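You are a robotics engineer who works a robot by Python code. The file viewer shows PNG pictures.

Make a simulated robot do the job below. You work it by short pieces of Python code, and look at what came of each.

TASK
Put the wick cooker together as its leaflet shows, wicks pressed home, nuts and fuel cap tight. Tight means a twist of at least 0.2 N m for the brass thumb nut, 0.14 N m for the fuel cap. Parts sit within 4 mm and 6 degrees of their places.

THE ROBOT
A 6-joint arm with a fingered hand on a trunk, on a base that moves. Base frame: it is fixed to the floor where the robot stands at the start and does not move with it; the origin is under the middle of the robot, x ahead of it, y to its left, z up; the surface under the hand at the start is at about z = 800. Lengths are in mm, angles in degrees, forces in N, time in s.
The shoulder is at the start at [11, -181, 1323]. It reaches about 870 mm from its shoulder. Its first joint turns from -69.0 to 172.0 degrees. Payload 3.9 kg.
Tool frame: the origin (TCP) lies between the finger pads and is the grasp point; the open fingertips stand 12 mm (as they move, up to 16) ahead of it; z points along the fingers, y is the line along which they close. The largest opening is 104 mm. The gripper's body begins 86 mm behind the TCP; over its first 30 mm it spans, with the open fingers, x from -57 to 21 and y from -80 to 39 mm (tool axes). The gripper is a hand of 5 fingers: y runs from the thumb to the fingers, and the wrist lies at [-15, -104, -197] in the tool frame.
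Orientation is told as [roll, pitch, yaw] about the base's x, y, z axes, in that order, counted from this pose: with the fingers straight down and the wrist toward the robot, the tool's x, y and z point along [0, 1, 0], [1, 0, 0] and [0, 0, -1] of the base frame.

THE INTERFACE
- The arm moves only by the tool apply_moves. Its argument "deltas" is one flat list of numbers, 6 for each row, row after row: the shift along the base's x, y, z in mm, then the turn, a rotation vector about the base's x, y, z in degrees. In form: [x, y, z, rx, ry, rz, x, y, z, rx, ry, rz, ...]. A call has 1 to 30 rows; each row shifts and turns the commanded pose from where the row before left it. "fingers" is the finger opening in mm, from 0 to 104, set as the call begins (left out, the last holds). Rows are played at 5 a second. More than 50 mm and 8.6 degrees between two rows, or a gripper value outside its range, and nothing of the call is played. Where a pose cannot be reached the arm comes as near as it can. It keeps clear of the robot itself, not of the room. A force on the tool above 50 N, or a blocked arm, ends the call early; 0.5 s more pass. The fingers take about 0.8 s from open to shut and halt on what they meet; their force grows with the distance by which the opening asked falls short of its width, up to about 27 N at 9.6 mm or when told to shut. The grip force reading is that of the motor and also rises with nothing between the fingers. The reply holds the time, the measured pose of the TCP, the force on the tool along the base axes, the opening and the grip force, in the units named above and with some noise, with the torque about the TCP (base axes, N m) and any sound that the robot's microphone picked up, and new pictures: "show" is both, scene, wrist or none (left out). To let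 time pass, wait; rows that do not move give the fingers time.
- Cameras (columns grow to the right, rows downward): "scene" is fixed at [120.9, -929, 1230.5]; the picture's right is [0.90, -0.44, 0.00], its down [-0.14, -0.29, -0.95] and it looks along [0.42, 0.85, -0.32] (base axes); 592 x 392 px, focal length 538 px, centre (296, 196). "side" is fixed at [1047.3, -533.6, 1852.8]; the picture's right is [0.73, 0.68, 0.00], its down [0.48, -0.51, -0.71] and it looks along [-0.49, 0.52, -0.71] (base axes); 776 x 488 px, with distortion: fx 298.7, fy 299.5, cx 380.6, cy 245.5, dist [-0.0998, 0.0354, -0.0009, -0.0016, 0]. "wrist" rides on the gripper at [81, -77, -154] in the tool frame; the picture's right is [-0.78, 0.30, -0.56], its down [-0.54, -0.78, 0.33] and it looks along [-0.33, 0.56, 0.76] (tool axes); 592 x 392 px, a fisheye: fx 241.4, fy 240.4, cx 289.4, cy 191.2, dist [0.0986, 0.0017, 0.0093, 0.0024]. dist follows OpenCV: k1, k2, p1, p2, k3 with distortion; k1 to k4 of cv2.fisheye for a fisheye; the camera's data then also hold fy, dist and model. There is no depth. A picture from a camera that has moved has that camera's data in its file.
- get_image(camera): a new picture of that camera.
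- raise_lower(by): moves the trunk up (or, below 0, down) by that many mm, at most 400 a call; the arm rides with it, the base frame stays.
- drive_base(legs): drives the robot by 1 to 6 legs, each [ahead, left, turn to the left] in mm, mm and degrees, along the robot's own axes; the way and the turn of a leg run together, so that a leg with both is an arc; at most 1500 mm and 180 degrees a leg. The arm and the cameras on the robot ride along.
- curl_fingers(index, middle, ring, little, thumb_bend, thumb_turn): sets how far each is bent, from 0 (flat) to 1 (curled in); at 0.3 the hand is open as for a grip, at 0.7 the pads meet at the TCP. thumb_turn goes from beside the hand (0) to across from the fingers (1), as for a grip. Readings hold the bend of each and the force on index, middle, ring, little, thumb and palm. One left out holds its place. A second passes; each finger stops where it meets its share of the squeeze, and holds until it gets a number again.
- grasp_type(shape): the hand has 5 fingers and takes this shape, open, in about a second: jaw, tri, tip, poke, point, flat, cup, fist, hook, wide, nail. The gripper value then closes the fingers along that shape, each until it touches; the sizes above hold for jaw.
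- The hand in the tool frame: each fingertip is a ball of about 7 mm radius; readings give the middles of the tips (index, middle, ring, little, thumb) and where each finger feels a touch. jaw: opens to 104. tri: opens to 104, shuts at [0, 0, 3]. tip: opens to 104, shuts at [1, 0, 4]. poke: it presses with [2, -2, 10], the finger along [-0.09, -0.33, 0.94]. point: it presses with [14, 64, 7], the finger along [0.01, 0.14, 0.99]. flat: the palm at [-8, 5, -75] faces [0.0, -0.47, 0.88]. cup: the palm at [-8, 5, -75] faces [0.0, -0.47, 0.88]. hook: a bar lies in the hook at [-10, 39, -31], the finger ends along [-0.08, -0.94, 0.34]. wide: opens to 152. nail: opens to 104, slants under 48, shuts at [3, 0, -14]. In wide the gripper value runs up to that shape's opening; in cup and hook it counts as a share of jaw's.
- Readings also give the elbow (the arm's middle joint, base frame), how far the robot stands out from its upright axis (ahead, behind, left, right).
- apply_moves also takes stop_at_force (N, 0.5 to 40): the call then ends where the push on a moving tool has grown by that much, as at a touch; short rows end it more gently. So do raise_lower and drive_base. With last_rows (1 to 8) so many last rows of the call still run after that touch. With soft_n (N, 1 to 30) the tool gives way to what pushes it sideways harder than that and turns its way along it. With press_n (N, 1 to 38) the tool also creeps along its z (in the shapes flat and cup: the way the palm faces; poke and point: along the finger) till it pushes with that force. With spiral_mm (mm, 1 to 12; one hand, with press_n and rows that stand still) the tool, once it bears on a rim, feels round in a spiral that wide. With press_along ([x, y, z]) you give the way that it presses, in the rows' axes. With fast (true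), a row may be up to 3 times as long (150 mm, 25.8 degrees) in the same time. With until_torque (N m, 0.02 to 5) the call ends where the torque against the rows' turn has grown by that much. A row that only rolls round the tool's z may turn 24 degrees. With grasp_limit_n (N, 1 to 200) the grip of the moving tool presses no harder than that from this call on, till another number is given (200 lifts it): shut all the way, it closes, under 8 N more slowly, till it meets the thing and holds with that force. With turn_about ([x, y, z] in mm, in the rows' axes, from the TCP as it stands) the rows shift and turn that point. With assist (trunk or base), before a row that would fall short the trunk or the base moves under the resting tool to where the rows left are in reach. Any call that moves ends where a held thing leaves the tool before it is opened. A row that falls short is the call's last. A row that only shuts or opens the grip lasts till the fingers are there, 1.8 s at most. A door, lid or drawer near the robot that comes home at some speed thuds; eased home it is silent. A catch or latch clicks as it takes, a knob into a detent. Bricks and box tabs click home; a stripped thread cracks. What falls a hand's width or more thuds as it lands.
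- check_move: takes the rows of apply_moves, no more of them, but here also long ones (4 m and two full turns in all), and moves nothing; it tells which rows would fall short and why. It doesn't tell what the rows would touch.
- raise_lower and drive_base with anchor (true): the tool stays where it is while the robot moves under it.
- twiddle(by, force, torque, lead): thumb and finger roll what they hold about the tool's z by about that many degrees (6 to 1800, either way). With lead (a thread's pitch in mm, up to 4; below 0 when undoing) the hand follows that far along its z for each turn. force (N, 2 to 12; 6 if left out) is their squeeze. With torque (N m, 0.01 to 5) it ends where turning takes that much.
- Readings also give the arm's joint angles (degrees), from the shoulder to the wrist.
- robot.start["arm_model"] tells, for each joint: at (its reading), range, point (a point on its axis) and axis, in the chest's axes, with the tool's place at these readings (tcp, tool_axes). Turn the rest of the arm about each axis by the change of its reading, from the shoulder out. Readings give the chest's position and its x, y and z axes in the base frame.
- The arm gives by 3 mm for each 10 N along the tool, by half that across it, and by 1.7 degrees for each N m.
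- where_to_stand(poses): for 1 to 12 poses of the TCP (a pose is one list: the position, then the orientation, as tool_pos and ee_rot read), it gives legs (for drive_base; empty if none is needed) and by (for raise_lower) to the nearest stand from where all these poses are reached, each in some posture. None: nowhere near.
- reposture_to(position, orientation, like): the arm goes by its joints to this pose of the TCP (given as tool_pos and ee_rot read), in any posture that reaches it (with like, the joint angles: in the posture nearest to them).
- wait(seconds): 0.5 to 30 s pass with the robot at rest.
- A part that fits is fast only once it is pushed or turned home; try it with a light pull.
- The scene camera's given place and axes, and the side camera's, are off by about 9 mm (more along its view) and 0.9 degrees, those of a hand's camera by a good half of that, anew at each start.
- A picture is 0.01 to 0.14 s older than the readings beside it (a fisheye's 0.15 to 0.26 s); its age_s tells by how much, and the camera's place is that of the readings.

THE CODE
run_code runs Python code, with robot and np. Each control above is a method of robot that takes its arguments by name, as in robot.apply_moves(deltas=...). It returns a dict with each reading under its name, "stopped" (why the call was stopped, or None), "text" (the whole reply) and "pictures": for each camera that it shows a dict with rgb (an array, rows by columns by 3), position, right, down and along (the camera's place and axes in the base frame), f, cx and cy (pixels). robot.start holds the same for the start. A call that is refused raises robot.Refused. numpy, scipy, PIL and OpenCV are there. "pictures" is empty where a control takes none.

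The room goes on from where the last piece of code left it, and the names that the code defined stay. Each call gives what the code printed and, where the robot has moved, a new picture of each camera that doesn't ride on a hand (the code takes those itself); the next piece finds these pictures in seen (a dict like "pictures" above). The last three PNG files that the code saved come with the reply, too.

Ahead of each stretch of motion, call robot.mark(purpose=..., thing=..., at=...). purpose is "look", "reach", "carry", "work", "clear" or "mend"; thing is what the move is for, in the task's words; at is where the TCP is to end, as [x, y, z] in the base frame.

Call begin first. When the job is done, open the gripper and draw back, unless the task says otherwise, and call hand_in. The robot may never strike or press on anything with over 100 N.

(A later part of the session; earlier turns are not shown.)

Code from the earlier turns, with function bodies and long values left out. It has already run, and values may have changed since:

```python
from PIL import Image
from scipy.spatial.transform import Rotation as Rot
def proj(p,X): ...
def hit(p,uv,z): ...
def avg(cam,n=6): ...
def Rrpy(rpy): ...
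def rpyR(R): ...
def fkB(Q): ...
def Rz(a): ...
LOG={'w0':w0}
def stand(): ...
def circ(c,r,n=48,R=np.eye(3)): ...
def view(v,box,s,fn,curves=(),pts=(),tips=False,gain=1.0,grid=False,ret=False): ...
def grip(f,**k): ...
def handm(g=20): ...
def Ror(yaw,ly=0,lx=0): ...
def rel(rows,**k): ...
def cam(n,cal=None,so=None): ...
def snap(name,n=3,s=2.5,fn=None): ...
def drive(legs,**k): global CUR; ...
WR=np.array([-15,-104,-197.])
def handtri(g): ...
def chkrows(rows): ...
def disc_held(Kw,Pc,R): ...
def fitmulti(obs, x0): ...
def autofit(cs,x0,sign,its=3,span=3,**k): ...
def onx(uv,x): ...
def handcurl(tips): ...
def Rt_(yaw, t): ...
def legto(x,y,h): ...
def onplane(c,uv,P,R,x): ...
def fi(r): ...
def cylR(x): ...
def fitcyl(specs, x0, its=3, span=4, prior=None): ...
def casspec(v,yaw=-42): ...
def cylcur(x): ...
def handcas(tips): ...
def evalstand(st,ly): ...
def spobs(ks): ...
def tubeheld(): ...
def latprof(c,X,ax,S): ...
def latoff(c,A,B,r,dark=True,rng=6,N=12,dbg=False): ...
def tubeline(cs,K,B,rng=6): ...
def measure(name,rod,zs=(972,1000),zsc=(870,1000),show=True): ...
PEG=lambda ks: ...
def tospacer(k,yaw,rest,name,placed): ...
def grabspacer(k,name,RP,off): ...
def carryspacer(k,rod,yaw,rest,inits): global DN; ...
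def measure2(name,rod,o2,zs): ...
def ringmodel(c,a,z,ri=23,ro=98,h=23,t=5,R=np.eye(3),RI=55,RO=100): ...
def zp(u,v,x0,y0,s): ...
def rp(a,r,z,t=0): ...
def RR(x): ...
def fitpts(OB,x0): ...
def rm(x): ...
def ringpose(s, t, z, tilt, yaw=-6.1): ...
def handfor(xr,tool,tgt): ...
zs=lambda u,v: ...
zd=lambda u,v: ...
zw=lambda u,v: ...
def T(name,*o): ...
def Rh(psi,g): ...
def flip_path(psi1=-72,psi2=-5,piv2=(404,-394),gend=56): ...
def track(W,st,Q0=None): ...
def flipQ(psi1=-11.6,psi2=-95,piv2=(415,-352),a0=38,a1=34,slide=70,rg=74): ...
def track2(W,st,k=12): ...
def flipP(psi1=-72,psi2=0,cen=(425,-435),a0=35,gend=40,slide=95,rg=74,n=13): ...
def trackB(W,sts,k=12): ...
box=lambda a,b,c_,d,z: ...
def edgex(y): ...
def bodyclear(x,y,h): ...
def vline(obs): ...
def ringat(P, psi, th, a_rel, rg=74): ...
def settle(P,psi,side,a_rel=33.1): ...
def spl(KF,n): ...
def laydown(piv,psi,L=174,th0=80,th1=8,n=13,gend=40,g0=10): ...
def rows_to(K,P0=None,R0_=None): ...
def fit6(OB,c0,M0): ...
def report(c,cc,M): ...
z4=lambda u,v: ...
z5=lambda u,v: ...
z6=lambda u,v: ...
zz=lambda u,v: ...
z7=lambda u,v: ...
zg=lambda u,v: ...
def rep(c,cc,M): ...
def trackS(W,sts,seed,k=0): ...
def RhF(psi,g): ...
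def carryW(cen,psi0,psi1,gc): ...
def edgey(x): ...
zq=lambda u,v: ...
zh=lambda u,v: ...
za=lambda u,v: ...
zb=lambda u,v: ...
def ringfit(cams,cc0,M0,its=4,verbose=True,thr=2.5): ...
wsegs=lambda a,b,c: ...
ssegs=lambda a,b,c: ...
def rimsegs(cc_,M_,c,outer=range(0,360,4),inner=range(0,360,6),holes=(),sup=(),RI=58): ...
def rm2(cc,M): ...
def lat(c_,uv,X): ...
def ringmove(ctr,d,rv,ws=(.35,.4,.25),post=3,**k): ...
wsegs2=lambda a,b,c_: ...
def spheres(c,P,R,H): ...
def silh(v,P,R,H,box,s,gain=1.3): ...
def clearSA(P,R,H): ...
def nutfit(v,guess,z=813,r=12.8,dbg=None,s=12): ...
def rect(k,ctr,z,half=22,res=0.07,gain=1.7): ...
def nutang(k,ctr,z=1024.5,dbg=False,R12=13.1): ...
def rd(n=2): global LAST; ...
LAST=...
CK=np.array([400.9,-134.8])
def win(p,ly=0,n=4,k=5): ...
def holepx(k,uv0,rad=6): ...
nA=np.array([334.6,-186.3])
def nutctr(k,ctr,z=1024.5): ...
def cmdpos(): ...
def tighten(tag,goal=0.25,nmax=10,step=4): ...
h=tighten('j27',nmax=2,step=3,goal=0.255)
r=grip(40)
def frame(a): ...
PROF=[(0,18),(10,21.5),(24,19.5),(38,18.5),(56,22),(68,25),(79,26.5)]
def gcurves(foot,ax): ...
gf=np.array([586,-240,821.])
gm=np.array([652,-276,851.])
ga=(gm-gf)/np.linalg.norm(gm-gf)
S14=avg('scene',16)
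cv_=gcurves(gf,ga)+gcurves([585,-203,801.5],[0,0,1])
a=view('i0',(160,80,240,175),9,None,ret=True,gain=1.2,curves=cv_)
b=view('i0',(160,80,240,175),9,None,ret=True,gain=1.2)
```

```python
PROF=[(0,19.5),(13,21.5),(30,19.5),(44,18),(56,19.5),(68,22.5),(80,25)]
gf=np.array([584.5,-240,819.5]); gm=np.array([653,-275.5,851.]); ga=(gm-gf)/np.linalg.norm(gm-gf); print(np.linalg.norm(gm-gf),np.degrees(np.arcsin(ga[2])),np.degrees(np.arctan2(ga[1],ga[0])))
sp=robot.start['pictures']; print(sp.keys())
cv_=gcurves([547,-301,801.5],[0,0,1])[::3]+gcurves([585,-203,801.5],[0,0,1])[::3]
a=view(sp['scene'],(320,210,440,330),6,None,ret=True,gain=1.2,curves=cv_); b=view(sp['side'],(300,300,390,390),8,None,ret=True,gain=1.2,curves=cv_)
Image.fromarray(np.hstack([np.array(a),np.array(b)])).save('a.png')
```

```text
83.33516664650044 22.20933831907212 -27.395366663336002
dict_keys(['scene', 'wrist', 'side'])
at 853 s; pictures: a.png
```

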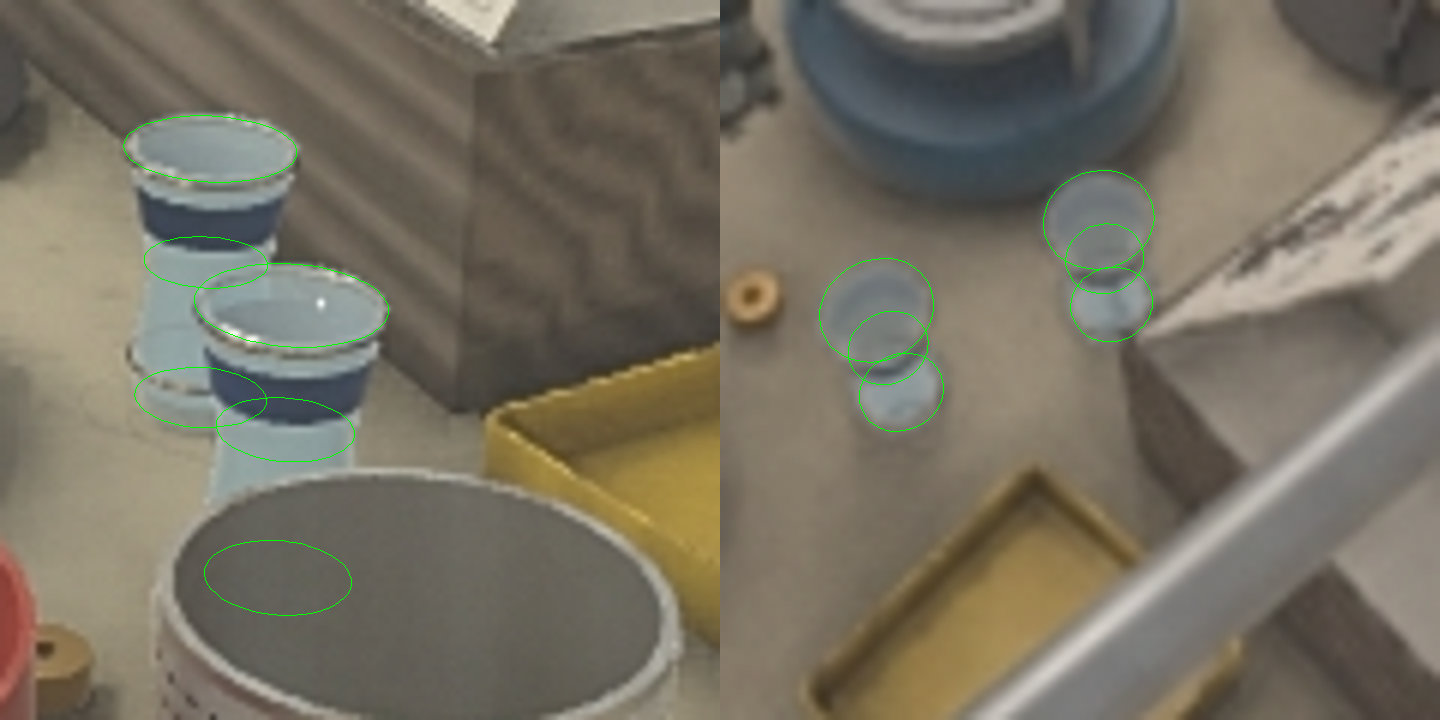

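```python
def sdbox(X,c0,ex,ey,Lx,Ly,z0,z1):
    q=X[...,:2]-c0; a=np.stack([np.abs(q@ex-Lx/2)-Lx/2,np.abs(q@ey-Ly/2)-Ly/2,np.abs(X[...,2]-(z0+z1)/2)-(z1-z0)/2],-1)
    return np.linalg.norm(np.maximum(a,0),axis=-1)+np.minimum(a.max(-1),0)
def sdcyl(X,c,r,z1):
    a=np.stack([np.hypot(X[...,0]-c[0],X[...,1]-c[1])-r,X[...,2]-z1],-1); return np.linalg.norm(np.maximum(a,0),axis=-1)+np.minimum(a.max(-1),0)
bex=np.array([0.995,-0.1]); bey=np.array([0.1,0.995])
def sdleaf(X):
    o=np.array([656,-237,915.]); e1=np.array([803,-258,1177.])-o; L1=np.linalg.norm(e1); e1/=L1; e2=np.array([692,177,915.])-o; e2-=e1*(e2@e1); L2=np.linalg.norm(e2); e2/=L2; e3=np.cross(e1,e2); q=X-o
    a=np.stack([np.abs(q@e1-L1/2)-L1/2,np.abs(q@e2-L2/2)-L2/2,np.abs(q@e3)-2],-1); return np.linalg.norm(np.maximum(a,0),axis=-1)+np.minimum(a.max(-1),0)
SD={'table':lambda X:np.where(X[...,0]>edgex(X[...,1])-30,X[...,2]-801,999),'box':lambda X:sdbox(X,np.array([656,-245]),bex,bey,194,428,700,915),'leaf':sdleaf,
    'g2':lambda X:np.minimum(sdcyl(X,(585,-203),22,881),np.linalg.norm(np.stack([np.maximum(np.hypot(X[...,0]-585,X[...,1]+203)-25,0),X[...,2]-879],-1),axis=-1)-1),'tray':lambda X:sdbox(X,np.array([629,-415]),np.array([1,-.015]),np.array([.015,1]),126,135,700,824),
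    'g3':lambda X:sdcyl(X,(733,-479),25,881),'cooker':lambda X:sdcyl(X,CK,101,1034),'pole':lambda X:sdcyl(X,(804,-524),16,2500)}
def clr(P,R,H,keys=None,extra={}):
    X=H[:,:3]@R.T+P; D={**SD,**extra}; return {k:float((D[k](X)-H[:,3]).min()) for k in (keys or D)}
GF=frame(ga); gn=GF[:,0]; gb=GF[:,1]; print(GF.round(2))
def gripR(sgn,beta,gam):
    y=sgn*gn; z=-gb; R=np.c_[np.cross(y,z),y,z]
    R1=Rot.from_rotvec(gn*np.radians(beta)).as_matrix()   # top leans toward the mouth
    if (R1@gb)@ga<0: R1=R1.T
    R2=Rot.from_rotvec(ga*np.radians(gam)).as_matrix()
    if gam and np.sign((R2@gb)@(-gn))!=np.sign(gam): R2=R2.T
    return R2@R1@R
GP=np.array([0,-0.8,2.0])
res=[]
for sgn in (1,-1):
  for s in (30,38,46):
    for beta in (20,30,40,50,60):
      for gam in (0,10,20,30,40,50):
        R=gripR(sgn,beta,gam); P=gf+s*ga-R@GP; c=clr(P,R,handtri(52)); k=min(c,key=c.get); res.append((c[k],sgn,s,beta,gam,k,{a:int(b) for a,b in c.items() if b<30},np.round(P+R@WR).astype(int),np.round(rpyR(R))))
for sg in (1,-1):
    for beta in (20,30,40,50,60):
        for t in sorted([t for t in res if t[1]==sg and t[3]==beta],key=lambda t:-t[0])[:3]: print(round(t[0]),*t[1:])
```

```text
[[ 0.5 -0.3  0.8]
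 [ 0.9  0.2 -0.4]
 [-0.   0.9  0.4]]
8 1 46 20 30 box {'table': 13, 'box': 7, 'leaf': 19, 'g2': 8, 'tray': 8} [ 571 -436  966] [ -5. -28.  75.]
6 1 46 20 40 tray {'table': 8, 'box': 13, 'leaf': 25, 'g2': 8, 'tray': 5} [ 575 -456  936] [ -8. -37.  80.]
3 1 38 20 40 g2 {'table': 5, 'box': 17, 'leaf': 27, 'g2': 3, 'tray': 12} [ 569 -452  932] [ -8. -37.  80.]
6 1 38 30 40 g2 {'table': 5, 'box': 10, 'leaf': 25, 'g2': 5, 'tray': 10} [ 603 -458  932] [  2. -37.  80.]
5 1 46 30 30 box {'table': 13, 'box': 5, 'leaf': 16, 'g2': 12, 'tray': 8} [ 605 -444  964] [  5. -28.  75.]
5 1 46 30 40 tray {'table': 8, 'box': 10, 'leaf': 21, 'g2': 11, 'tray': 4} [ 610 -461  935] [  2. -37.  80.]
6 1 38 40 40 box {'table': 5, 'box': 5, 'leaf': 22, 'g2': 7, 'tray': 7} [ 637 -460  926] [ 12. -37.  80.]
2 1 38 40 50 table {'table': 2, 'box': 11, 'leaf': 27, 'g2': 7, 'tray': 3, 'g3': 21} [ 645 -469  898] [  8. -45.  87.]
2 1 46 40 40 tray {'table': 8, 'box': 4, 'leaf': 18, 'g2': 14, 'tray': 1} [ 644 -463  929] [ 12. -37.  80.]
2 1 38 50 40 box {'table': 5, 'box': 1, 'leaf': 20, 'g2': 7, 'tray': 3, 'g3': 10} [ 670 -458  916] [ 22. -37.  80.]
-1 1 30 50 40 box {'table': 2, 'box': 0, 'leaf': 25, 'g2': 0, 'tray': 9, 'g3': 14} [ 664 -454  913] [ 22. -37.  80.]
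-2 1 46 50 40 tray {'table': 8, 'box': -1, 'leaf': 17, 'g2': 14, 'tray': -1, 'g3': 7} [ 677 -461  919] [ 22. -37.  80.]
-7 1 30 60 30 box {'table': 7, 'box': -7, 'leaf': 17, 'g2': 1, 'tray': 9, 'g3': 7} [ 688 -443  920] [ 35. -28.  75.]
-9 1 38 60 30 box {'table': 10, 'box': -8, 'leaf': 15, 'g2': 9, 'tray': 5, 'g3': 5} [ 695 -446  923] [ 35. -28.  75.]
-9 1 30 60 20 box {'table': 11, 'box': -8, 'leaf': 10, 'g2': 3, 'tray': 11, 'g3': 29} [ 683 -434  941] [ 37. -18.  70.]
7 -1 38 20 30 tray {'table': 7, 'box': 25, 'leaf': 25, 'g2': 9, 'tray': 7} [ 584 -247 1056] [   5.   28. -105.]
5 -1 38 20 20 leaf {'table': 12, 'box': 19, 'leaf': 5, 'g2': 9, 'tray': 10} [ 602 -214 1054] [   3.   18. -110.]
4 -1 46 20 20 tray {'table': 15, 'box': 12, 'leaf': 4, 'g2': 17, 'tray': 3} [ 609 -217 1057] [   3.   18. -110.]
6 -1 38 30 30 tray {'table': 7, 'box': 15, 'leaf': 16, 'g2': 13, 'tray': 6} [ 617 -257 1059] [  -5.   28. -105.]
5 -1 30 30 30 table {'table': 4, 'box': 21, 'leaf': 17, 'g2': 6, 'tray': 12} [ 610 -254 1056] [  -5.   28. -105.]
3 -1 38 30 40 tray {'table': 3, 'box': 22, 'leaf': 25, 'g2': 12, 'tray': 2} [ 602 -290 1056] [  -2.   37. -100.]
4 -1 38 40 30 tray {'table': 6, 'box': 4, 'leaf': 8, 'g2': 16, 'tray': 3} [ 651 -265 1056] [ -15.   28. -105.]
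3 -1 30 40 30 table {'table': 3, 'box': 9, 'leaf': 11, 'g2': 9, 'tray': 9} [ 644 -262 1053] [ -15.   28. -105.]
0 -1 30 40 40 table {'table': 0, 'box': 18, 'leaf': 21, 'g2': 8, 'tray': 5} [ 629 -292 1051] [ -12.   37. -100.]
-1 -1 30 50 30 box {'table': 2, 'box': 0, 'leaf': 2, 'g2': 9, 'tray': 5} [ 678 -266 1044] [ -25.   28. -105.]
-1 -1 30 50 40 table {'table': -1, 'box': 8, 'leaf': 14, 'g2': 7, 'tray': 0} [ 664 -293 1045] [ -22.   37. -100.]
-4 -1 38 50 30 box {'table': 5, 'box': -4, 'leaf': 0, 'g2': 16, 'tray': 0} [ 684 -270 1047] [ -25.   28. -105.]
-6 -1 30 60 40 tray {'table': -2, 'box': 0, 'leaf': 5, 'g2': 7, 'tray': -5} [ 697 -290 1034] [ -32.   37. -100.]
-9 -1 38 60 40 tray {'table': 0, 'box': -2, 'leaf': 6, 'g2': 15, 'tray': -9} [ 703 -294 1037] [ -32.   37. -100.]
-12 -1 46 60 40 tray {'table': 3, 'box': -3, 'leaf': 8, 'g2': 22, 'tray': -11} [ 710 -297 1040] [ -32.   37. -100.]
at 853 s; pictures: none, as the robot has not moved
```

```python
def armpts(Q,st):
    p,r,ps,axs=fkB(np.atleast_2d(Q)); x,y,h,dz=st; H=Rz(h); c=np.array([x,y,1323+dz])+H@np.array([-31,0,0.]); ps=ps@H.T+c
    sh,el,wr=ps[:,1],ps[:,2],ps[:,4]; t=np.linspace(0,1,8)[None,:,None]
    return np.concatenate([sh[:,None]+(el-sh)[:,None]*t,el[:,None]+(wr-el)[:,None]*t,ps[:,5:6]],1)
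def armclr(Q,st,extra={},rad=55):
    X=armpts(Q,st); D={**SD,**extra}; return np.min([D[k](X).min(1) for k in D],0)-rad
G1=np.array([547,-301,801.])
def finalpose(Rg,Pg,s,yaw):
    Rup=Rot.align_vectors([[0,0,1.]],[ga])[0].as_matrix(); Rf=Rz(yaw)@Rup@Rg
    return G1+[0,0,s]-Rf@GP,Rf
def slerp(R0_,R1,f): return Rot.from_rotvec(Rot.from_matrix(R1@R0_.T).as_rotvec()*f).as_matrix()@R0_
sts=[(x,y,h,t) for x in (0,30,55) for y in (15,60) for h in (-5,10,25,40) for t in (-60,-130,-200,-270) if bodyclear(x,y,h)>24]
print(len(sts))
out=[]
for sgn,s,beta,gam in ((1,42,30,35),(1,44,22,32),(-1,36,28,29)):
    Rg=gripR(sgn,beta,gam); Pg=gf+s*ga-Rg@GP
    for yaw in range(-180,180,20):
        Pf,Rf=finalpose(Rg,Pg,s,yaw); c=clr(Pf,Rf,handtri(60)); cm=min(v for k,v in c.items() if k!='table')
        if cm<10: continue
        W_=[(Pg-Rg[:,2]*70,Rg),(Pg,Rg)]+[(Pg+(Pf-Pg)*f+[0,0,70*np.sin(np.pi*f)],slerp(Rg,Rf,f)) for f in (.2,.4,.6,.8,1)]+[(Pf-Rf[:,2]*70,Rf)]
        best=None
        for q7 in (0,):
            o=trackB(W_,sts,1); m=o[:,:,7].min(0)
            ac=np.array([armclr(o[:,i,:7],sts[i]).min() if m[i]>0 else -99 for i in range(len(sts))]); sc_=np.minimum(m,ac*0.7); i=sc_.argmax()
            out.append((sc_[i],sgn,beta,yaw,sts[i],m[i].round(),ac[i].round(),int(cm),int(c['table']),np.round(rpyR(Rf)),np.degrees(Rot.from_matrix(Rf@Rg.T).magnitude()).round(),o[1,i,:7].round(),o[6,i,:7].round(),(sc_>8).sum()))
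for t in sorted(out,key=lambda t:-t[0])[:14]: print(*t[1:])
```

```text
92
1 22 20 (55, 15, -5, -130) 16.0 38.0 49 9 [-68.  -0. 115.] 70.0 [ 53.  21.   0.  37.  79. -94. -93.] [  15.   40.    0.   84.  108.  -77. -151.] 2
1 22 -20 (55, 15, -5, -130) 16.0 37.0 18 9 [-68.   0.  75.] 70.0 [ 53.  21.   0.  37.  79. -94. -93.] [  -6.   29.    0.  115.   57.  -37. -104.] 3
1 22 40 (55, 15, -5, -270) 10.0 25.0 53 9 [-68.   0. 135.] 77.0 [  52.   25.    0.   64.   86. -100.  -68.] [  37.   41.    0.   77.  114. -105. -142.] 2
1 22 0 (55, 15, -5, -130) 8.0 38.0 40 9 [-68.  -0.  95.] 68.0 [ 53.  21.   0.  37.  79. -94. -93.] [   1.   41.    0.  103.   97.  -48. -134.] 0
1 30 20 (55, 15, -5, -270) 3.0 34.0 50 26 [-60.   0. 118.] 70.0 [  62.   23.    0.   45.   84. -107.  -73.] [  26.   47.    0.   96.  109.  -84. -125.] 0
1 30 40 (55, 15, 10, -130) 3.0 47.0 52 26 [-60.   0. 138.] 77.0 [ 42.  39.   0.  43.  97. -98. -88.] [  13.   55.    0.   71.  120.  -95. -161.] 0
-1 28 80 (0, 15, 10, -60) 8.0 -28.0 35 8 [62.  0. -8.] 101.0 [ 48.  13.   0.  43.  -0. -97. 104.] [  8.  46.   0.  65. 116. -49. -11.] 0
-1 28 60 (0, 60, 10, -60) 7.0 -36.0 43 8 [ 62.   0. -28.] 88.0 [ 50.  17.   0.  38.   2. -93. 100.] [ -7.  51.   0.  80. 115. -21.   5.] 0
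-1 28 40 (30, 60, -5, -60) 15.0 -43.0 50 8 [ 62.   0. -48.] 77.0 [ 62.   2.   0.  17.  -9. -83.  99.] [  1.  22.   0.  89.  38. -23.  56.] 0
1 30 -20 (0, 15, -5, -60) -99.0 -99 24 26 [-60.   0.  78.] 70.0 [  65.   15.    0.    9.   70. -101. -109.] [   9.   21.    0.   93.   64.  -47. -117.] 0
1 30 0 (0, 15, -5, -60) -99.0 -99 41 26 [-60.   0.  98.] 68.0 [  65.   15.    0.    9.   70. -101. -109.] [  18.   27.    0.   78.   86.  -66. -140.] 0
1 30 60 (0, 15, -5, -60) -99.0 -99 46 26 [-60.   0. 158.] 88.0 [  65.   15.    0.    9.   70. -101. -109.] [  54.   18.    0.   29.   63. -115. -166.] 0
1 30 80 (0, 15, -5, -60) -99.0 -99 40 26 [-60.   0. 178.] 101.0 [  65.   15.    0.    9.   70. -101. -109.] [  56.   15.    0.   29.   53. -115. -167.] 0
1 30 100 (0, 15, -5, -60) -99.0 -99 20 26 [ -60.   -0. -162.] 116.0 [  65.   15.    0.    9.   70. -101. -109.] [  57.   13.    0.   29.   44. -115. -168.] 0
at 853 s; pictures: none, as the robot has not moved
```

```python
n2=np.array([808.5,-372.5,815.5])
STG={'g1':lambda X:sdcyl(X,G1,25,881)}
sts=[(x,y,h,t) for x in (30,55,75) for y in (10,40) for h in (-5,5,15,25,35) for t in (-60,-130,-200,-270) if bodyclear(x,y,h)>22]
print(len(sts),[(s_[:3],int(bodyclear(*s_[:3]))) for s_ in sts if s_[3]==-60 and s_[0]>50])
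out=[]
for yw in (-45,-30,-15,0,15):
    R=Ror(yw); P=n2+[0,0,-2]; c=clr(P,R,handm(38),extra=STG); c.pop('table')
    o=trackB([(P,R),(P+[0,0,60],R)],sts,0); m=o[:,:,7].min(0)
    for i in np.where(m>0)[0]:
        out.append((m[i],yw,sts[i],int(armclr(o[0,i,:7],sts[i],STG)[0]),{k:int(v) for k,v in c.items() if v<45},o[0,i,:7].round()))
for t in sorted(out,key=lambda t:(abs(t[2][2]+5),-t[0]))[:24]: print(*t)
```

```text
92 [((55, 10, -5), 67), ((55, 10, 5), 50), ((55, 10, 15), 36), ((55, 10, 25), 26), ((55, 40, -5), 69), ((55, 40, 5), 52), ((55, 40, 15), 38), ((55, 40, 25), 28), ((55, 40, 35), 23), ((75, 10, -5), 47), ((75, 10, 5), 30), ((75, 40, -5), 49), ((75, 40, 5), 32)]
20.502191931149966 -15 (75, 10, 5, -270) -58 {'box': 41, 'leaf': 43, 'tray': 9} [ 74.  17.   0.  23.   2. -61.   4.]
17.740860632018105 -30 (75, 10, 5, -270) -71 {'box': 38, 'leaf': 44, 'tray': 12} [ 75.  15.   0.  20. -10. -61.  24.]
32.05656008494279 -15 (55, 10, 15, -270) -55 {'box': 41, 'leaf': 43, 'tray': 9} [ 66.  29.   0.  34.   8. -66.   6.]
29.80131466428778 -30 (55, 10, 15, -270) -68 {'box': 38, 'leaf': 44, 'tray': 12} [ 67.  26.   0.  32.  -4. -67.  24.]
23.4640720414963 0 (55, 10, 15, -270) -48 {'leaf': 39, 'tray': 8} [ 72.  31.   0.  25.  18. -64. -15.]
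20.761434817286563 -15 (55, 10, 15, -200) -51 {'box': 41, 'leaf': 43, 'tray': 9} [ 66.  28.   0.  23.   8. -54.   5.]
18.05138081833486 -30 (55, 10, 15, -200) -57 {'box': 38, 'leaf': 44, 'tray': 12} [ 66.  25.   0.  20.  -5. -54.  26.]
17.97198418222421 -30 (55, 40, 15, -270) -81 {'box': 38, 'leaf': 44, 'tray': 12} [ 73.  29.   0.  20.  -4. -60.  21.]
17.498219621848435 -45 (55, 10, 15, -270) -85 {'box': 38, 'leaf': 21, 'tray': 17} [ 73.  24.   0.  19. -17. -65.  42.]
16.76249876206946 -15 (55, 40, 15, -270) -72 {'box': 41, 'leaf': 43, 'tray': 9} [ 75.  31.   0.  19.   7. -59.   1.]
34.274445192027834 -45 (55, 10, 25, -200) -71 {'box': 38, 'leaf': 21, 'tray': 17} [ 51.  36.   0.  39.  -4. -69.  46.]
31.64394257118704 -45 (55, 10, 25, -270) -68 {'box': 38, 'leaf': 21, 'tray': 17} [ 55.  38.   0.  45.  -4. -78.  43.]
31.62114107975254 -45 (55, 40, 25, -270) -90 {'box': 38, 'leaf': 21, 'tray': 17} [ 58.  40.   0.  40.  -3. -74.  40.]
31.587905095434245 -30 (30, 10, 25, -270) -69 {'box': 38, 'leaf': 44, 'tray': 12} [ 63.  38.   0.  34.   2. -67.  25.]
30.766548462600717 -30 (55, 10, 25, -130) -52 {'box': 38, 'leaf': 44, 'tray': 12} [ 47.  37.   0.  33.   6. -54.  31.]
30.661383708835515 -15 (30, 10, 25, -270) -54 {'box': 41, 'leaf': 43, 'tray': 9} [ 62.  41.   0.  35.  14. -66.   7.]
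30.563387605650583 -30 (55, 10, 25, -200) -48 {'box': 38, 'leaf': 44, 'tray': 12} [ 46.  40.   0.  46.   9. -67.  31.]
30.348524086353997 -45 (55, 40, 25, -200) -77 {'box': 38, 'leaf': 21, 'tray': 17} [ 54.  38.   0.  32.  -3. -64.  43.]
30.147505993617152 -30 (55, 10, 25, -270) -46 {'box': 38, 'leaf': 44, 'tray': 12} [ 51.  42.   0.  52.   9. -76.  29.]
29.435184413644308 -15 (55, 10, 25, -130) -37 {'box': 41, 'leaf': 43, 'tray': 9} [ 46.  39.   0.  35.  20. -52.  11.]
28.442062139932048 -30 (55, 40, 25, -200) -72 {'box': 38, 'leaf': 44, 'tray': 12} [ 49.  42.   0.  40.  10. -63.  27.]
28.019137950531167 -30 (55, 40, 25, -270) -69 {'box': 38, 'leaf': 44, 'tray': 12} [ 53.  44.   0.  46.  10. -73.  25.]
27.14443455322113 -15 (55, 10, 25, -200) -32 {'box': 41, 'leaf': 43, 'tray': 9} [ 44.  43.   0.  48.  21. -64.  14.]
26.75177710371446 -15 (55, 10, 25, -270) -32 {'box': 41, 'leaf': 43, 'tray': 9} [ 49.  45.   0.  54.  21. -74.  13.]
at 853 s; pictures: none, as the robot has not moved
```

```python
D10=avg('side',8); cd=cam(D10)
view(D10,(130,260,330,460),5,'a.png',gain=1.3)
sts=[(x,y,h,t) for x in (20,40,55,70,85) for y in (-20,10) for h in (5,15,25,35,45,55,65,75) for t in (-30,-80,-130,-180,-230) if bodyclear(x,y,h)>20 and bodyclear(x+15,y,h)<=40]
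print(len(sts),sorted(set((s_[0],s_[2],int(bodyclear(*s_[:3]))) for s_ in sts if s_[1]==10)))
def armclr2(Q,st,extra={}):
    X=armpts(Q,st); D={**SD,**extra}; rad=np.r_[[50]*6,55,60,60,55,50,40,35,35,45,55,50]; return (np.min([D[k](X) for k in D],0)-rad).min(1)
out=[]
for yw,ly in [(y,0) for y in (-30,-15,0,15,30)]+[(y,l) for y in (-60,-30,0,30,60) for l in (-30,-15,15,30)]:
    R=Ror(yw,ly); P=n2+[0,0,-2]; c=clr(P,R,handm(38)); c.pop('table')
    if min(c.values())<5: continue
    o=trackB([(P,R),(P+[0,0,60],R)],sts,0); m=o[:,:,7].min(0)
    for i in np.where(m>4)[0]:
        out.append((int(armclr2(o[0,i,:7],sts[i])[0]),int(m[i]),yw,ly,sts[i],{k:int(v) for k,v in c.items() if v<45},o[0,i,:7].round(),armpts(o[0,i,:7],sts[i])[0,7].round()))
for y in (10,-20):
    for t in sorted([t for t in out if t[4][1]==y],key=lambda t:-t[0])[:12]: print(*t)
```

```text
170 [(20, 45, 54), (40, 15, 51), (40, 25, 41), (40, 35, 36), (40, 45, 34), (40, 55, 38), (40, 65, 46), (55, 5, 50), (55, 15, 36), (55, 25, 26), (55, 35, 21), (55, 55, 23), (55, 65, 31), (55, 75, 43), (70, 5, 35), (70, 15, 21), (70, 75, 28), (85, 5, 20)]
27 6 60 -30 (55, 10, 35, -80) {'tray': 13} [ 26.  57.   0.  33.  86. -47. -98.] [ 410. -297. 1097.]
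24 5 30 -30 (40, 10, 45, -30) {'box': 14, 'leaf': 24, 'tray': 7} [  3.  56.   0.  41.  52. -21. -29.] [ 393. -275. 1110.]
16 16 60 -30 (55, 10, 25, -230) {'tray': 13} [ 38.  54.   0.  56.  64. -64. -76.] [ 381. -329.  960.]
14 11 30 -30 (55, 10, 35, -80) {'box': 14, 'leaf': 24, 'tray': 7} [ 11.  52.   0.  55.  38. -34. -25.] [ 370. -306. 1052.]
13 8 30 -30 (40, 10, 35, -130) {'box': 14, 'leaf': 24, 'tray': 7} [ 13.  56.   0.  58.  40. -40. -24.] [ 364. -315. 1022.]
8 17 60 -30 (55, 10, 25, -180) {'tray': 13} [ 38.  51.   0.  49.  65. -60. -81.] [ 384. -316.  999.]
7 15 -60 15 (55, 10, 35, -30) {'leaf': 27, 'tray': 14, 'g3': 21} [ 37.  41.   0.  17.  -0. -37.  80.] [ 430. -209. 1112.]
7 22 30 -30 (55, 10, 25, -230) {'box': 14, 'leaf': 24, 'tray': 7} [ 32.  48.   0.  67.  32. -60. -32.] [ 372. -309.  923.]
6 11 -30 0 (40, 10, 35, -80) {'box': 38, 'leaf': 44, 'tray': 12} [ 47.  44.   0.  14.  11. -39.  31.] [ 440. -209. 1106.]
6 11 -30 15 (55, 10, 35, -80) {'tray': 10, 'g3': 28} [ 18.  53.   0.  45.  39. -41.  41.] [ 388. -295. 1063.]
4 4 -15 0 (55, 10, 35, -180) {'box': 41, 'leaf': 43, 'tray': 9} [ 17.  61.   0.  60.  40. -58.  29.] [ 391. -326. 1002.]
4 13 0 0 (55, 10, 35, -80) {'leaf': 39, 'tray': 8} [ 33.  52.   0.  31.  49. -44. -11.] [ 424. -266. 1089.]
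43 4 30 -30 (40, -20, 35, -180) {'box': 14, 'leaf': 24, 'tray': 7} [ 10.  60.   0.  70.  38. -47. -15.] [ 361. -362.  987.]
40 17 60 -30 (55, -20, 25, -230) {'tray': 13} [ 35.  52.   0.  62.  61. -64. -69.] [ 376. -355.  947.]
39 6 30 -30 (40, -20, 45, -30) {'box': 14, 'leaf': 24, 'tray': 7} [  1.  54.   0.  47.  40. -23. -15.] [ 384. -307. 1102.]
38 4 -30 15 (40, -20, 35, -180) {'tray': 10, 'g3': 28} [ 15.  60.   0.  63.  40. -55.  52.] [ 372. -356.  995.]
38 8 30 -30 (20, -20, 35, -230) {'box': 14, 'leaf': 24, 'tray': 7} [ 21.  60.   0.  67.  39. -54. -21.] [ 364. -346.  950.]
35 19 60 -30 (55, -20, 25, -180) {'tray': 13} [ 34.  49.   0.  57.  62. -59. -75.] [ 376. -344.  984.]
34 10 30 -30 (40, -20, 35, -130) {'box': 14, 'leaf': 24, 'tray': 7} [ 13.  54.   0.  62.  34. -43. -19.] [ 362. -338. 1012.]
33 10 60 -30 (40, -20, 35, -80) {'tray': 13} [ 30.  54.   0.  34.  79. -46. -94.] [ 403. -310. 1091.]
33 18 60 -30 (55, -20, 25, -80) {'tray': 13} [  50.   42.    0.   21.   65.  -49. -103.] [ 419. -290. 1109.]
30 4 30 -15 (40, -20, 35, -230) {'tray': 10} [ 23.  65.   0.  62.  59. -60. -25.] [ 387. -359.  976.]
30 20 60 -30 (40, -20, 25, -230) {'tray': 13} [ 42.  49.   0.  54.  58. -65. -74.] [ 380. -334.  956.]
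29 11 30 -30 (20, -20, 35, -180) {'box': 14, 'leaf': 24, 'tray': 7} [ 21.  55.   0.  61.  36. -49. -24.] [ 362. -330.  980.]
at 853 s; pictures: a.png
```

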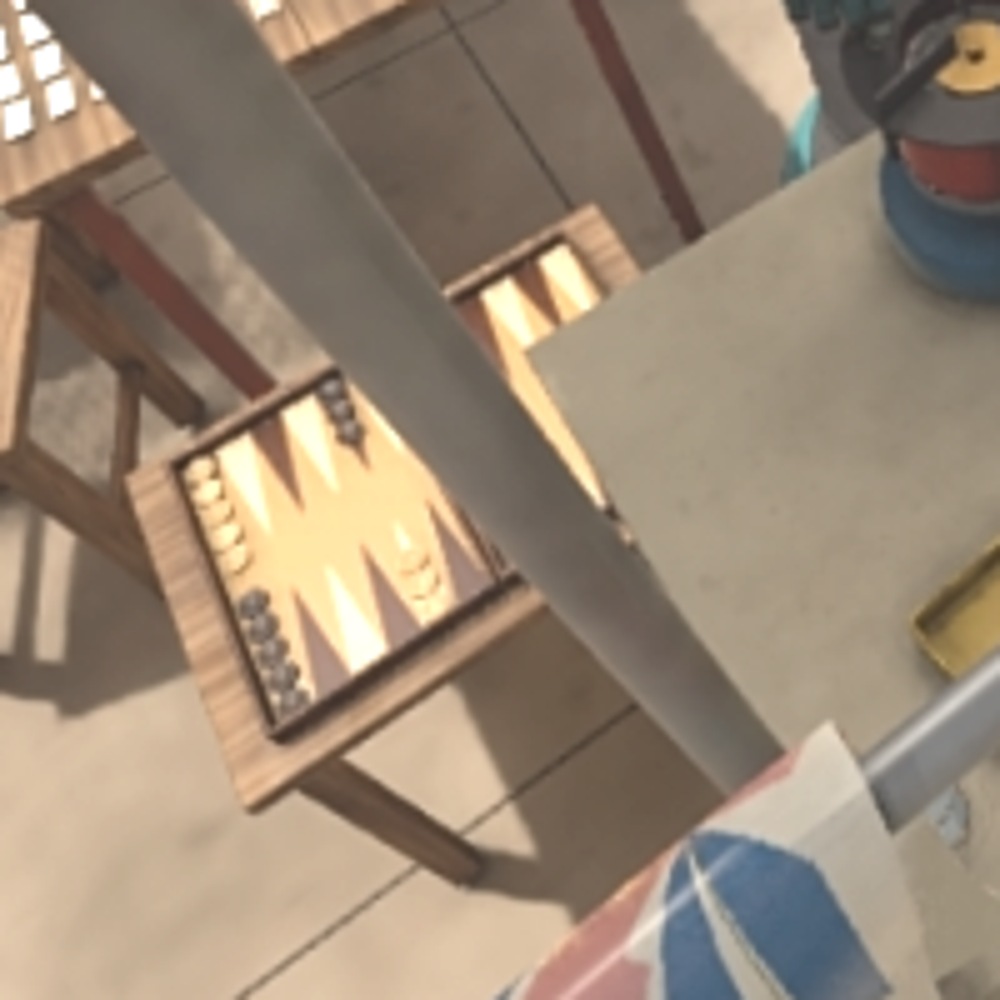

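```python
f=hit(cd,zp(475,878,130,260,5),0); print('leg foot',f.round())
for z in (380,420,460): print(z,[hit(cd,zp(*p,130,260,5),z).round()[:2] for p in ((250,808),(128,478),(595,205),(320,775))])
for z in (0,100,200): print('samovar leg',z,hit(cd,zp(695,238,130,260,5),z).round())
corner=hit(cd,zp(595,205,130,260,5),420)
good=[]
for k in LOG:
    try:
        c=cam(k); uv=proj(c,corner)[0]; uv2=proj(c,corner*[1,1,0])[0]
        if np.hypot(*(uv2-[290,191]))<280 and 5<uv2[1]<387 and c['position'][0]<330: good.append((k,uv.round(),uv2.round(),np.round(c['position'])))
    except Exception: pass
for g_ in good: print(*g_)
view('i19',(230,280,450,392),5,'a.png',gain=1.5,pts=[corner])
view('j17',(230,250,450,392),5,'b.png',gain=1.5,pts=[corner])
```

```text
leg foot [ 176. -837.   -0.]
380 [array([ 156., -891.]), array([-255., -855.]), array([-204., -322.]), array([ 174., -834.])]
420 [array([ 180., -881.]), array([-219., -846.]), array([-170., -328.]), array([ 198., -825.])]
460 [array([ 204., -871.]), array([-184., -837.]), array([-136., -333.]), array([ 222., -817.])]
samovar leg 0 [-367. -195.    0.]
samovar leg 100 [-291. -213.  100.]
samovar leg 200 [-214. -231.  200.]
w6 [256. 417.] [214. 377.] [ 257.   17. 1151.]
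w7 [274. 430.] [222. 383.] [ 274.  -23. 1034.]
w8 [278. 434.] [223. 385.] [ 273.  -23. 1016.]
j12 [ 38. 413.] [ 72. 365.] [ 226. -157. 1210.]
j18 [ 67. 437.] [ 89. 381.] [ 232. -140. 1191.]
j20 [ 59. 439.] [ 85. 382.] [ 231. -143. 1173.]
j21 [ 74. 446.] [ 95. 387.] [ 232. -135. 1173.]
j23 [ 62. 440.] [ 87. 382.] [ 232. -147. 1174.]
j24 [ 63. 441.] [ 87. 383.] [ 232. -142. 1174.]
j25 [ 63. 441.] [ 87. 383.] [ 232. -143. 1174.]
at 853 s; pictures: a.png, b.png
```

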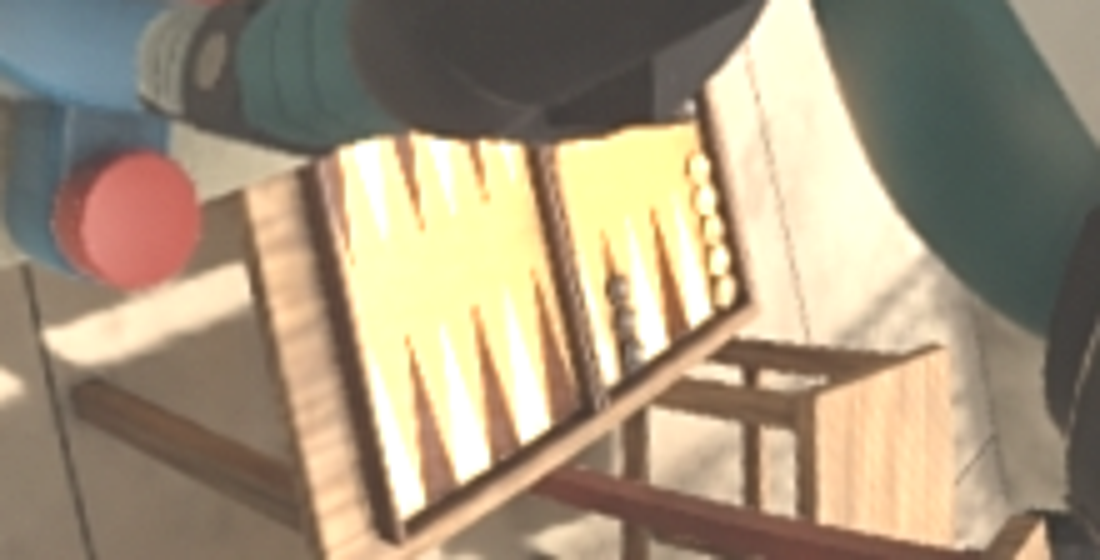

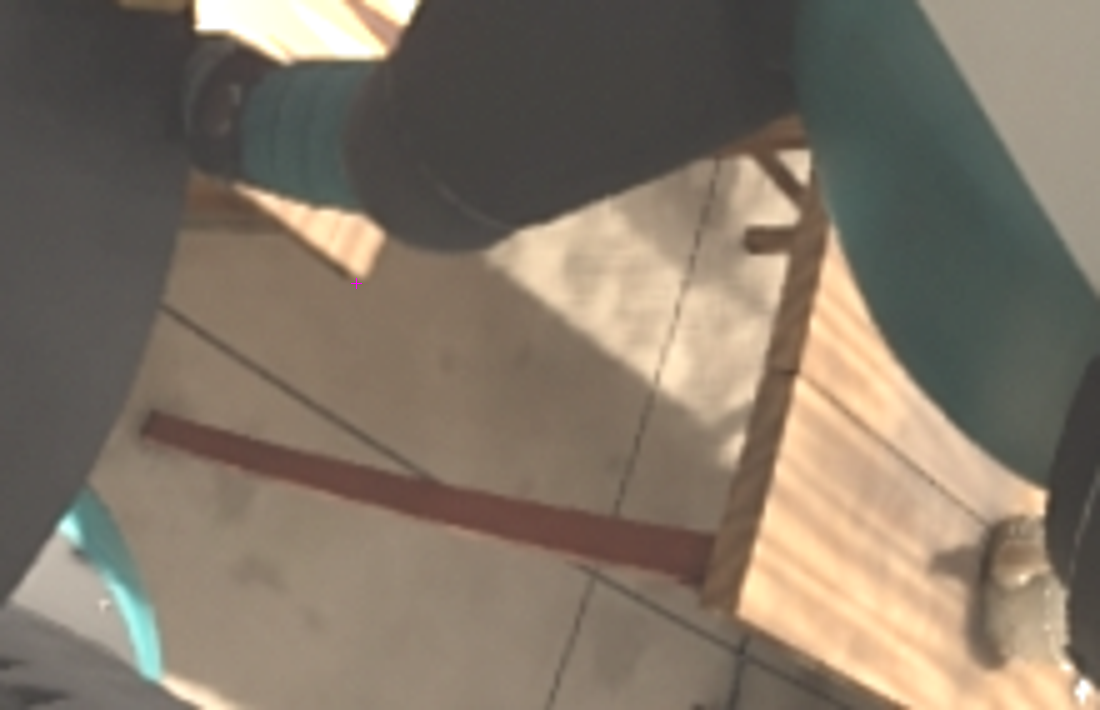

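```python
sts=[(x,y,h,t) for x in (15,30,45,60,75) for y in (-45,) for h in (-5,5,15,25,35) for t in (20,-30,-80,-130,-180,-230,-280) if bodyclear(x,y,h)>24 and bodyclear(x+15,y,h)<=44]
print(len(sts),sorted(set((s_[0],s_[2],int(bodyclear(*s_[:3]))) for s_ in sts)))
out=[]
for yw,ly in [(y,0) for y in (-30,-15,0,15,30)]+[(y,l) for y in (-30,-15,0) for l in (10,)]+[(y,l) for y in (15,30,45,60) for l in (-15,)]:
    R=Ror(yw,ly); P=n2+[0,0,-2]; c=clr(P,R,handm(38)); c.pop('table')
    if min(c.values())<5: continue
    o=trackB([(P,R),(P+[0,0,60],R)],sts,0); m=o[:,:,7].min(0)
    for i in np.where(m>4)[0]:
        out.append((int(armclr2(o[0,i,:7],sts[i],STG)[0]),int(m[i]),yw,ly,sts[i],{k:int(v) for k,v in c.items() if v<45},o[0,i,:7].round(),armpts(o[0,i,:7],sts[i])[0,7].round()))
for t in sorted(out,key=lambda t:-min(t[0]*0.5,t[1]))[:14]: print(*t)
print('glass')
out=[]
for sgn,s,beta,gam in ((1,42,28,34),):
    Rg=gripR(sgn,beta,gam); Pg=gf+s*ga-Rg@GP; print(clr(Pg,Rg,handtri(52)))
    for yaw in range(-30,41,10):
        Pf,Rf=finalpose(Rg,Pg,s,yaw); c=clr(Pf,Rf,handtri(60)); cm=min(v for k,v in c.items() if k!='table')
        if cm<15: continue
        W_=[(Pg-Rg[:,2]*70,Rg),(Pg,Rg)]+[(Pg+(Pf-Pg)*f+[0,0,70*np.sin(np.pi*f)],slerp(Rg,Rf,f)) for f in (.2,.4,.6,.8,1)]+[(Pf-Rf[:,2]*70,Rf)]
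        o=trackB(W_,sts,1); m=o[:,:,7].min(0)
        for i in np.where(m>2)[0]: out.append((int(armclr2(o[:,i,:7],sts[i]).min()),int(m[i]),yaw,sts[i],int(cm),int(c['table']),o[1,i,:7].round(),o[6,i,:7].round()))
for t in sorted(out,key=lambda t:-min(t[0]*0.5,t[1]))[:14]: print(*t)
```

```text
91 [(15, 35, 56), (30, 15, 56), (30, 25, 46), (30, 35, 41), (45, 5, 55), (45, 15, 41), (45, 25, 31), (45, 35, 26), (60, -5, 57), (60, 5, 40), (60, 15, 26), (75, -5, 42), (75, 5, 25)]
37 16 15 0 (45, -45, 35, -80) {'tray': 9} [ 46.  49.   0.  20.  53. -47. -36.] [ 441. -287. 1114.]
33 16 30 -15 (45, -45, 35, -80) {'tray': 10} [ 26.  50.   0.  45.  51. -46. -36.] [ 398. -323. 1067.]
31 16 -15 10 (45, -45, 35, -80) {'tray': 8, 'g3': 35} [ 25.  49.   0.  45.  40. -45.  23.] [ 393. -323. 1060.]
33 15 0 10 (45, -45, 35, -80) {'tray': 8, 'g3': 32} [ 37.  50.   0.  29.  56. -46. -13.] [ 425. -305. 1094.]
42 15 45 -15 (45, -45, 35, -80) {'tray': 14} [ 45.  50.   0.  21.  63. -51. -74.] [ 439. -295. 1115.]
32 14 -30 10 (30, -45, 35, -180) {'tray': 11, 'g3': 37} [ 25.  53.   0.  59.  28. -62.  48.] [ 382. -339.  979.]
36 14 -30 10 (45, -45, 35, -130) {'tray': 11, 'g3': 37} [ 19.  51.   0.  59.  27. -56.  51.] [ 381. -343. 1010.]
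29 14 15 -15 (30, -45, 35, -180) {'box': 21, 'leaf': 22, 'tray': 8} [ 27.  53.   0.  59.  36. -58.  -7.] [ 386. -337.  983.]
35 14 15 -15 (45, -45, 35, -130) {'box': 21, 'leaf': 22, 'tray': 8} [ 21.  52.   0.  59.  35. -52.  -5.] [ 385. -341. 1014.]
39 13 -15 0 (45, -45, 35, -30) {'box': 41, 'leaf': 43, 'tray': 9} [ 43.  40.   0.  15.  22. -33.  14.] [ 436. -250. 1133.]
26 13 0 0 (30, -45, 35, -180) {'leaf': 39, 'tray': 8} [ 30.  54.   0.  53.  41. -59.   7.] [ 394. -336.  995.]
34 13 0 0 (45, -45, 35, -130) {'leaf': 39, 'tray': 8} [ 24.  53.   0.  54.  42. -53.   9.] [ 393. -341. 1025.]
29 13 -15 10 (15, -45, 35, -230) {'tray': 8, 'g3': 35} [ 35.  56.   0.  53.  39. -63.  24.] [ 389. -336.  962.]
26 14 30 -15 (15, -45, 35, -230) {'tray': 10} [ 38.  56.   0.  53.  47. -64. -32.] [ 393. -332.  968.]
glass
{'table': 9.850377920622009, 'box': 7.470914745953937, 'leaf': 21.13872523634916, 'g2': 7.958423197849157, 'tray': 10.585314148070367, 'g3': 88.37359947212138, 'cooker': 125.26639318457114, 'pole': 160.83728244504462}
59 21 -10 (75, -45, 5, -30) 32 26 [  43.   25.    0.   33.   86.  -90. -101.] [ -17.   35.    0.  108.   78.  -29. -122.]
47 20 -20 (75, -45, 5, -30) 23 26 [  43.   25.    0.   33.   86.  -90. -101.] [ -18.   26.    0.  111.   53.  -26. -103.]
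59 18 -10 (45, -45, 5, -80) 32 26 [ 48.  25.   0.  34.  85. -92. -95.] [ -12.   37.    0.  112.   71.  -33. -109.]
47 16 -20 (45, -45, 5, -80) 23 26 [ 48.  25.   0.  34.  85. -92. -95.] [-13.  28.   0. 114.  47. -32. -93.]
59 16 -10 (60, -45, 5, -80) 32 26 [ 40.  27.   0.  47.  88. -91. -89.] [ -16.   39.    0.  114.   70.  -30. -108.]
55 15 -10 (75, -45, -5, -80) 32 26 [ 51.  15.   0.  33.  77. -94. -96.] [  -5.   24.    0.  111.   67.  -49. -117.]
59 15 -10 (75, -45, 5, -80) 32 26 [ 34.  28.   0.  56.  91. -90. -85.] [ -19.   41.    0.  116.   70.  -28. -107.]
55 15 0 (75, -45, -5, -80) 40 26 [ 51.  15.   0.  33.  77. -94. -96.] [  -1.   29.    0.  106.   82.  -55. -128.]
55 15 10 (75, -45, -5, -80) 44 26 [ 51.  15.   0.  33.  77. -94. -96.] [   4.   31.    0.   99.   91.  -66. -137.]
55 15 20 (75, -45, -5, -80) 50 26 [ 51.  15.   0.  33.  77. -94. -96.] [  11.   31.    0.   90.   96.  -78. -145.]
55 15 30 (75, -45, -5, -80) 55 26 [ 51.  15.   0.  33.  77. -94. -96.] [  18.   29.    0.   80.   96.  -91. -152.]
59 15 40 (45, -45, 5, -130) 52 26 [ 41.  28.   0.  54.  89. -93. -81.] [  19.   42.    0.   78.  109.  -94. -153.]
47 14 -20 (60, -45, 5, -80) 23 26 [ 40.  27.   0.  47.  88. -91. -89.] [-16.  29.   0. 116.  46. -30. -91.]
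47 14 -20 (75, -45, -5, -80) 23 26 [ 51.  15.   0.  33.  77. -94. -96.] [  -7.   16.    0.  115.   50.  -46. -107.]
at 853 s; pictures: none, as the robot has not moved
```

```python
robot.mark(purpose='clear',thing='brass thumb nut',at=[338,-196,1085])
tgt=(50,-45,5)
r=rel([[0,0,10],[0,-1,22,0,0,3],[2,-4,20,0,0,6],[2,-6,8,0,0,6]])
robot.mark(purpose='mend',thing='tipped tea glass',at=[618,-258,836])
r=drive([legto(*tgt)]); print(r['stopped'],r['elbow'],r['joint angles'])
snap('l1',fn='a.png',s=2)
```

```text
t 854.8 P [337.6, -197.0, 1083.2] rpy [-0.2, 0.0, 2.9] F [-0.9, 0.4, 0.9] M [0.0, 0.01, 0.01] gap 39.0 gf 0.1 heard None stop 
t 856.9 P [500.0, -304.4, 1082.3] rpy [-0.1, 0.1, 12.4] F [-0.4, -0.7, 0.6] M [0.0, -0.02, 0.0] gap 39.0 gf 0.1 heard None stop 
(50.9, -43.0, 4.3, 25.200000000000045)
None [167.0, -395.9, 1078.0] [9.8, 32.4, 0.0, 132.0, 33.1, -97.9, 15.5]
at 857 s; pictures: scene, side, a.png
```

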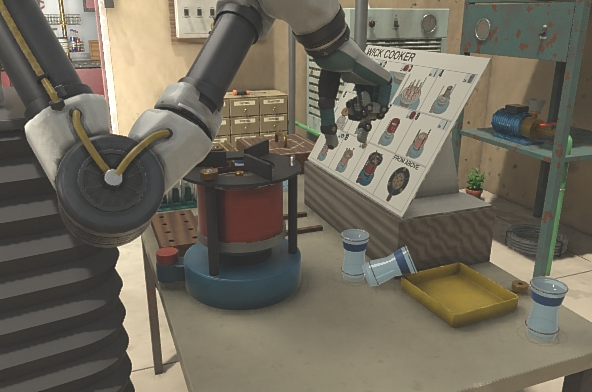

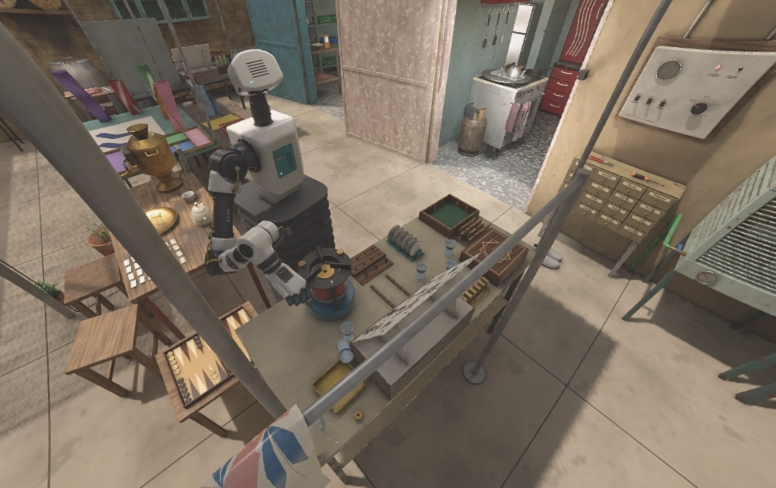

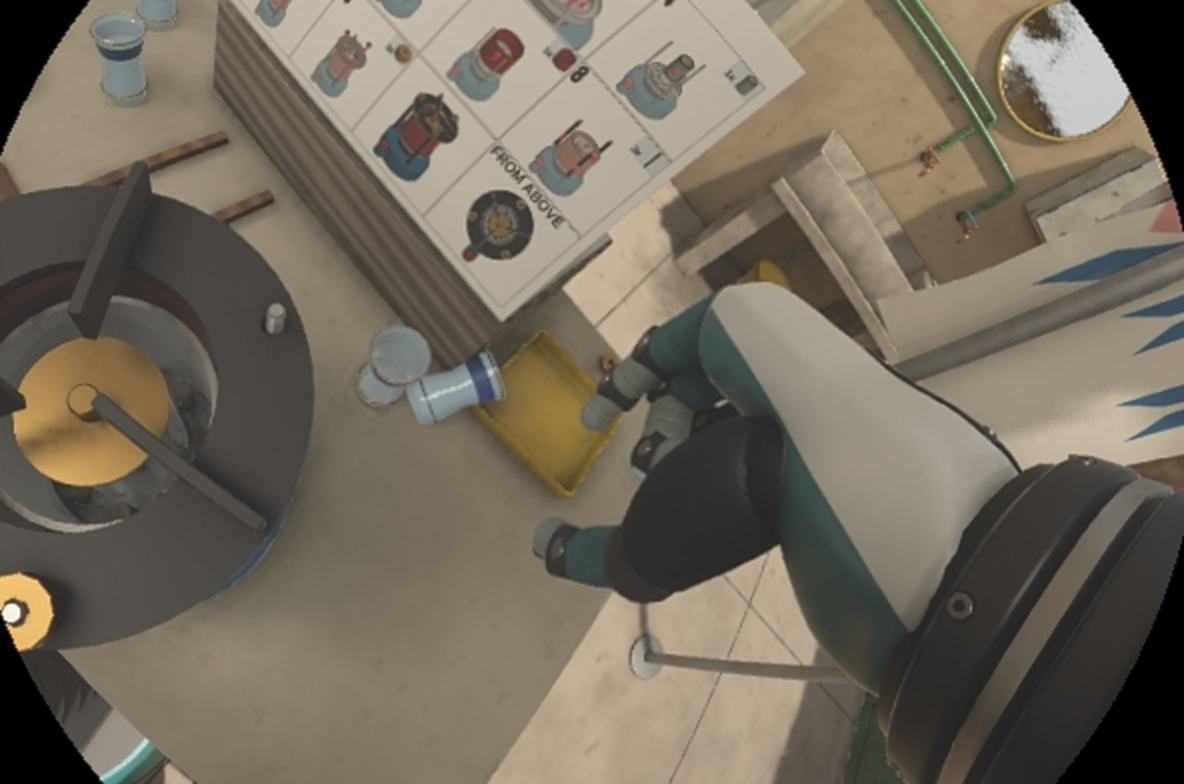

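```python
def sdglass(foot,ax):
    hs=np.array([p[0] for p in PROF]); rs=np.array([p[1] for p in PROF])
    def f(X):
        q=X-foot; h=q@ax; rr=np.linalg.norm(q-h[...,None]*ax,axis=-1); a=np.stack([rr-np.interp(h,hs,rs),np.abs(h-40)-40],-1)
        return np.linalg.norm(np.maximum(a,0),axis=-1)+np.minimum(a.max(-1),0)
    return f
s_g,beta,gam=42,28,33
Rg=gripR(1,beta,gam); Pg=gf+s_g*ga-Rg@GP; print(Pg,rpyR(Rg))
st=stand()
for t in (-50,-65,-80,-95):
    st2=(*st[:3],t)
    for yaw in (-10,0,10,20):
        Pf,Rf=finalpose(Rg,Pg,s_g,yaw)
        W_=[(Pg-Rg[:,2]*70,Rg),(Pg,Rg)]+[(Pg+(Pf-Pg)*f+[0,0,70*np.sin(np.pi*f)],slerp(Rg,Rf,f)) for f in (.2,.4,.6,.8,1)]+[(Pf-Rf[:,2]*70,Rf)]
        o=trackB(W_,[st2],1)[:,0]; print(t,yaw,o[:,7].round(),o[6,:7].round(),armclr2(o[:,:7],st2).min().round())
cv_=gcurves(gf,ga)[::2]+gcurves([585,-203,801.5],[0,0,1])[::3]
view('l1',(170,150,270,230),10,'a.png',gain=1.3,curves=cv_)
```

```text
[ 619.  -258.2  837.5] [  2.  -30.3  76.4]
-50 -10 [ 20. -99.  33.  37.  33.  34.  36.  22.] [ -12.   33.    0.  108.   73.  -33. -116.] 65.0
-50 0 [ 20. -99.  31.  37.  32.  31.  33.  14.] [  -8.   39.    0.  102.   92.  -40. -132.] 65.0
-50 10 [ 20. -99.  29.  37.  32.  30.  28.  12.] [  -3.   41.    0.   95.  103.  -53. -144.] 65.0
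-50 20 [ 20. -99.  27.  32.  33.  31.  20.  15.] [   4.   40.    0.   86.  106.  -67. -152.] 65.0
-65 -10 [20. 24. 33. 36. 32. 32. 34. 20.] [ -12.   35.    0.  110.   70.  -33. -112.] 62.0
-65 0 [20. 24. 31. 36. 31. 29. 31. 10.] [  -9.   41.    0.  105.   91.  -40. -129.] 62.0
-65 10 [20. 24. 29. 36. 31. 28. 29.  8.] [  -4.   43.    0.   97.  103.  -51. -141.] 62.0
-65 20 [20. 24. 27. 32. 32. 29. 23. 12.] [   3.   42.    0.   89.  107.  -66. -149.] 62.0
-80 -10 [20. 24. 33. 35. 30. 30. 31. 18.] [ -13.   36.    0.  113.   69.  -33. -108.] 62.0
-80 0 [20. 24. 31. 35. 29. 27. 29.  4.] [ -10.   43.    0.  107.   91.  -39. -126.] 62.0
-80 10 [20. 24. 29. 35. 29. 26. 27.  3.] [  -4.   45.    0.  100.  104.  -50. -139.] 62.0
-80 20 [20. 24. 27. 32. 30. 28. 25.  8.] [   2.   44.    0.   91.  108.  -65. -147.] 62.0
-95 -10 [20. 23. 32. 34. 29. 28. 29. 16.] [ -13.   38.    0.  115.   67.  -33. -104.] 62.0
-95 0 [20. 23. 30. 34. 28. 25. 27. -4.] [ -10.   45.    0.  110.   90.  -38. -122.] 62.0
-95 10 [20. 23. 29. 34. 28. 24. 25. -2.] [  -5.   47.    0.  102.  104.  -49. -137.] 62.0
-95 20 [20. 23. 27. 32. 29. 26. 26.  5.] [   2.   46.    0.   94.  109.  -64. -145.] 62.0
at 857 s; pictures: a.png
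```

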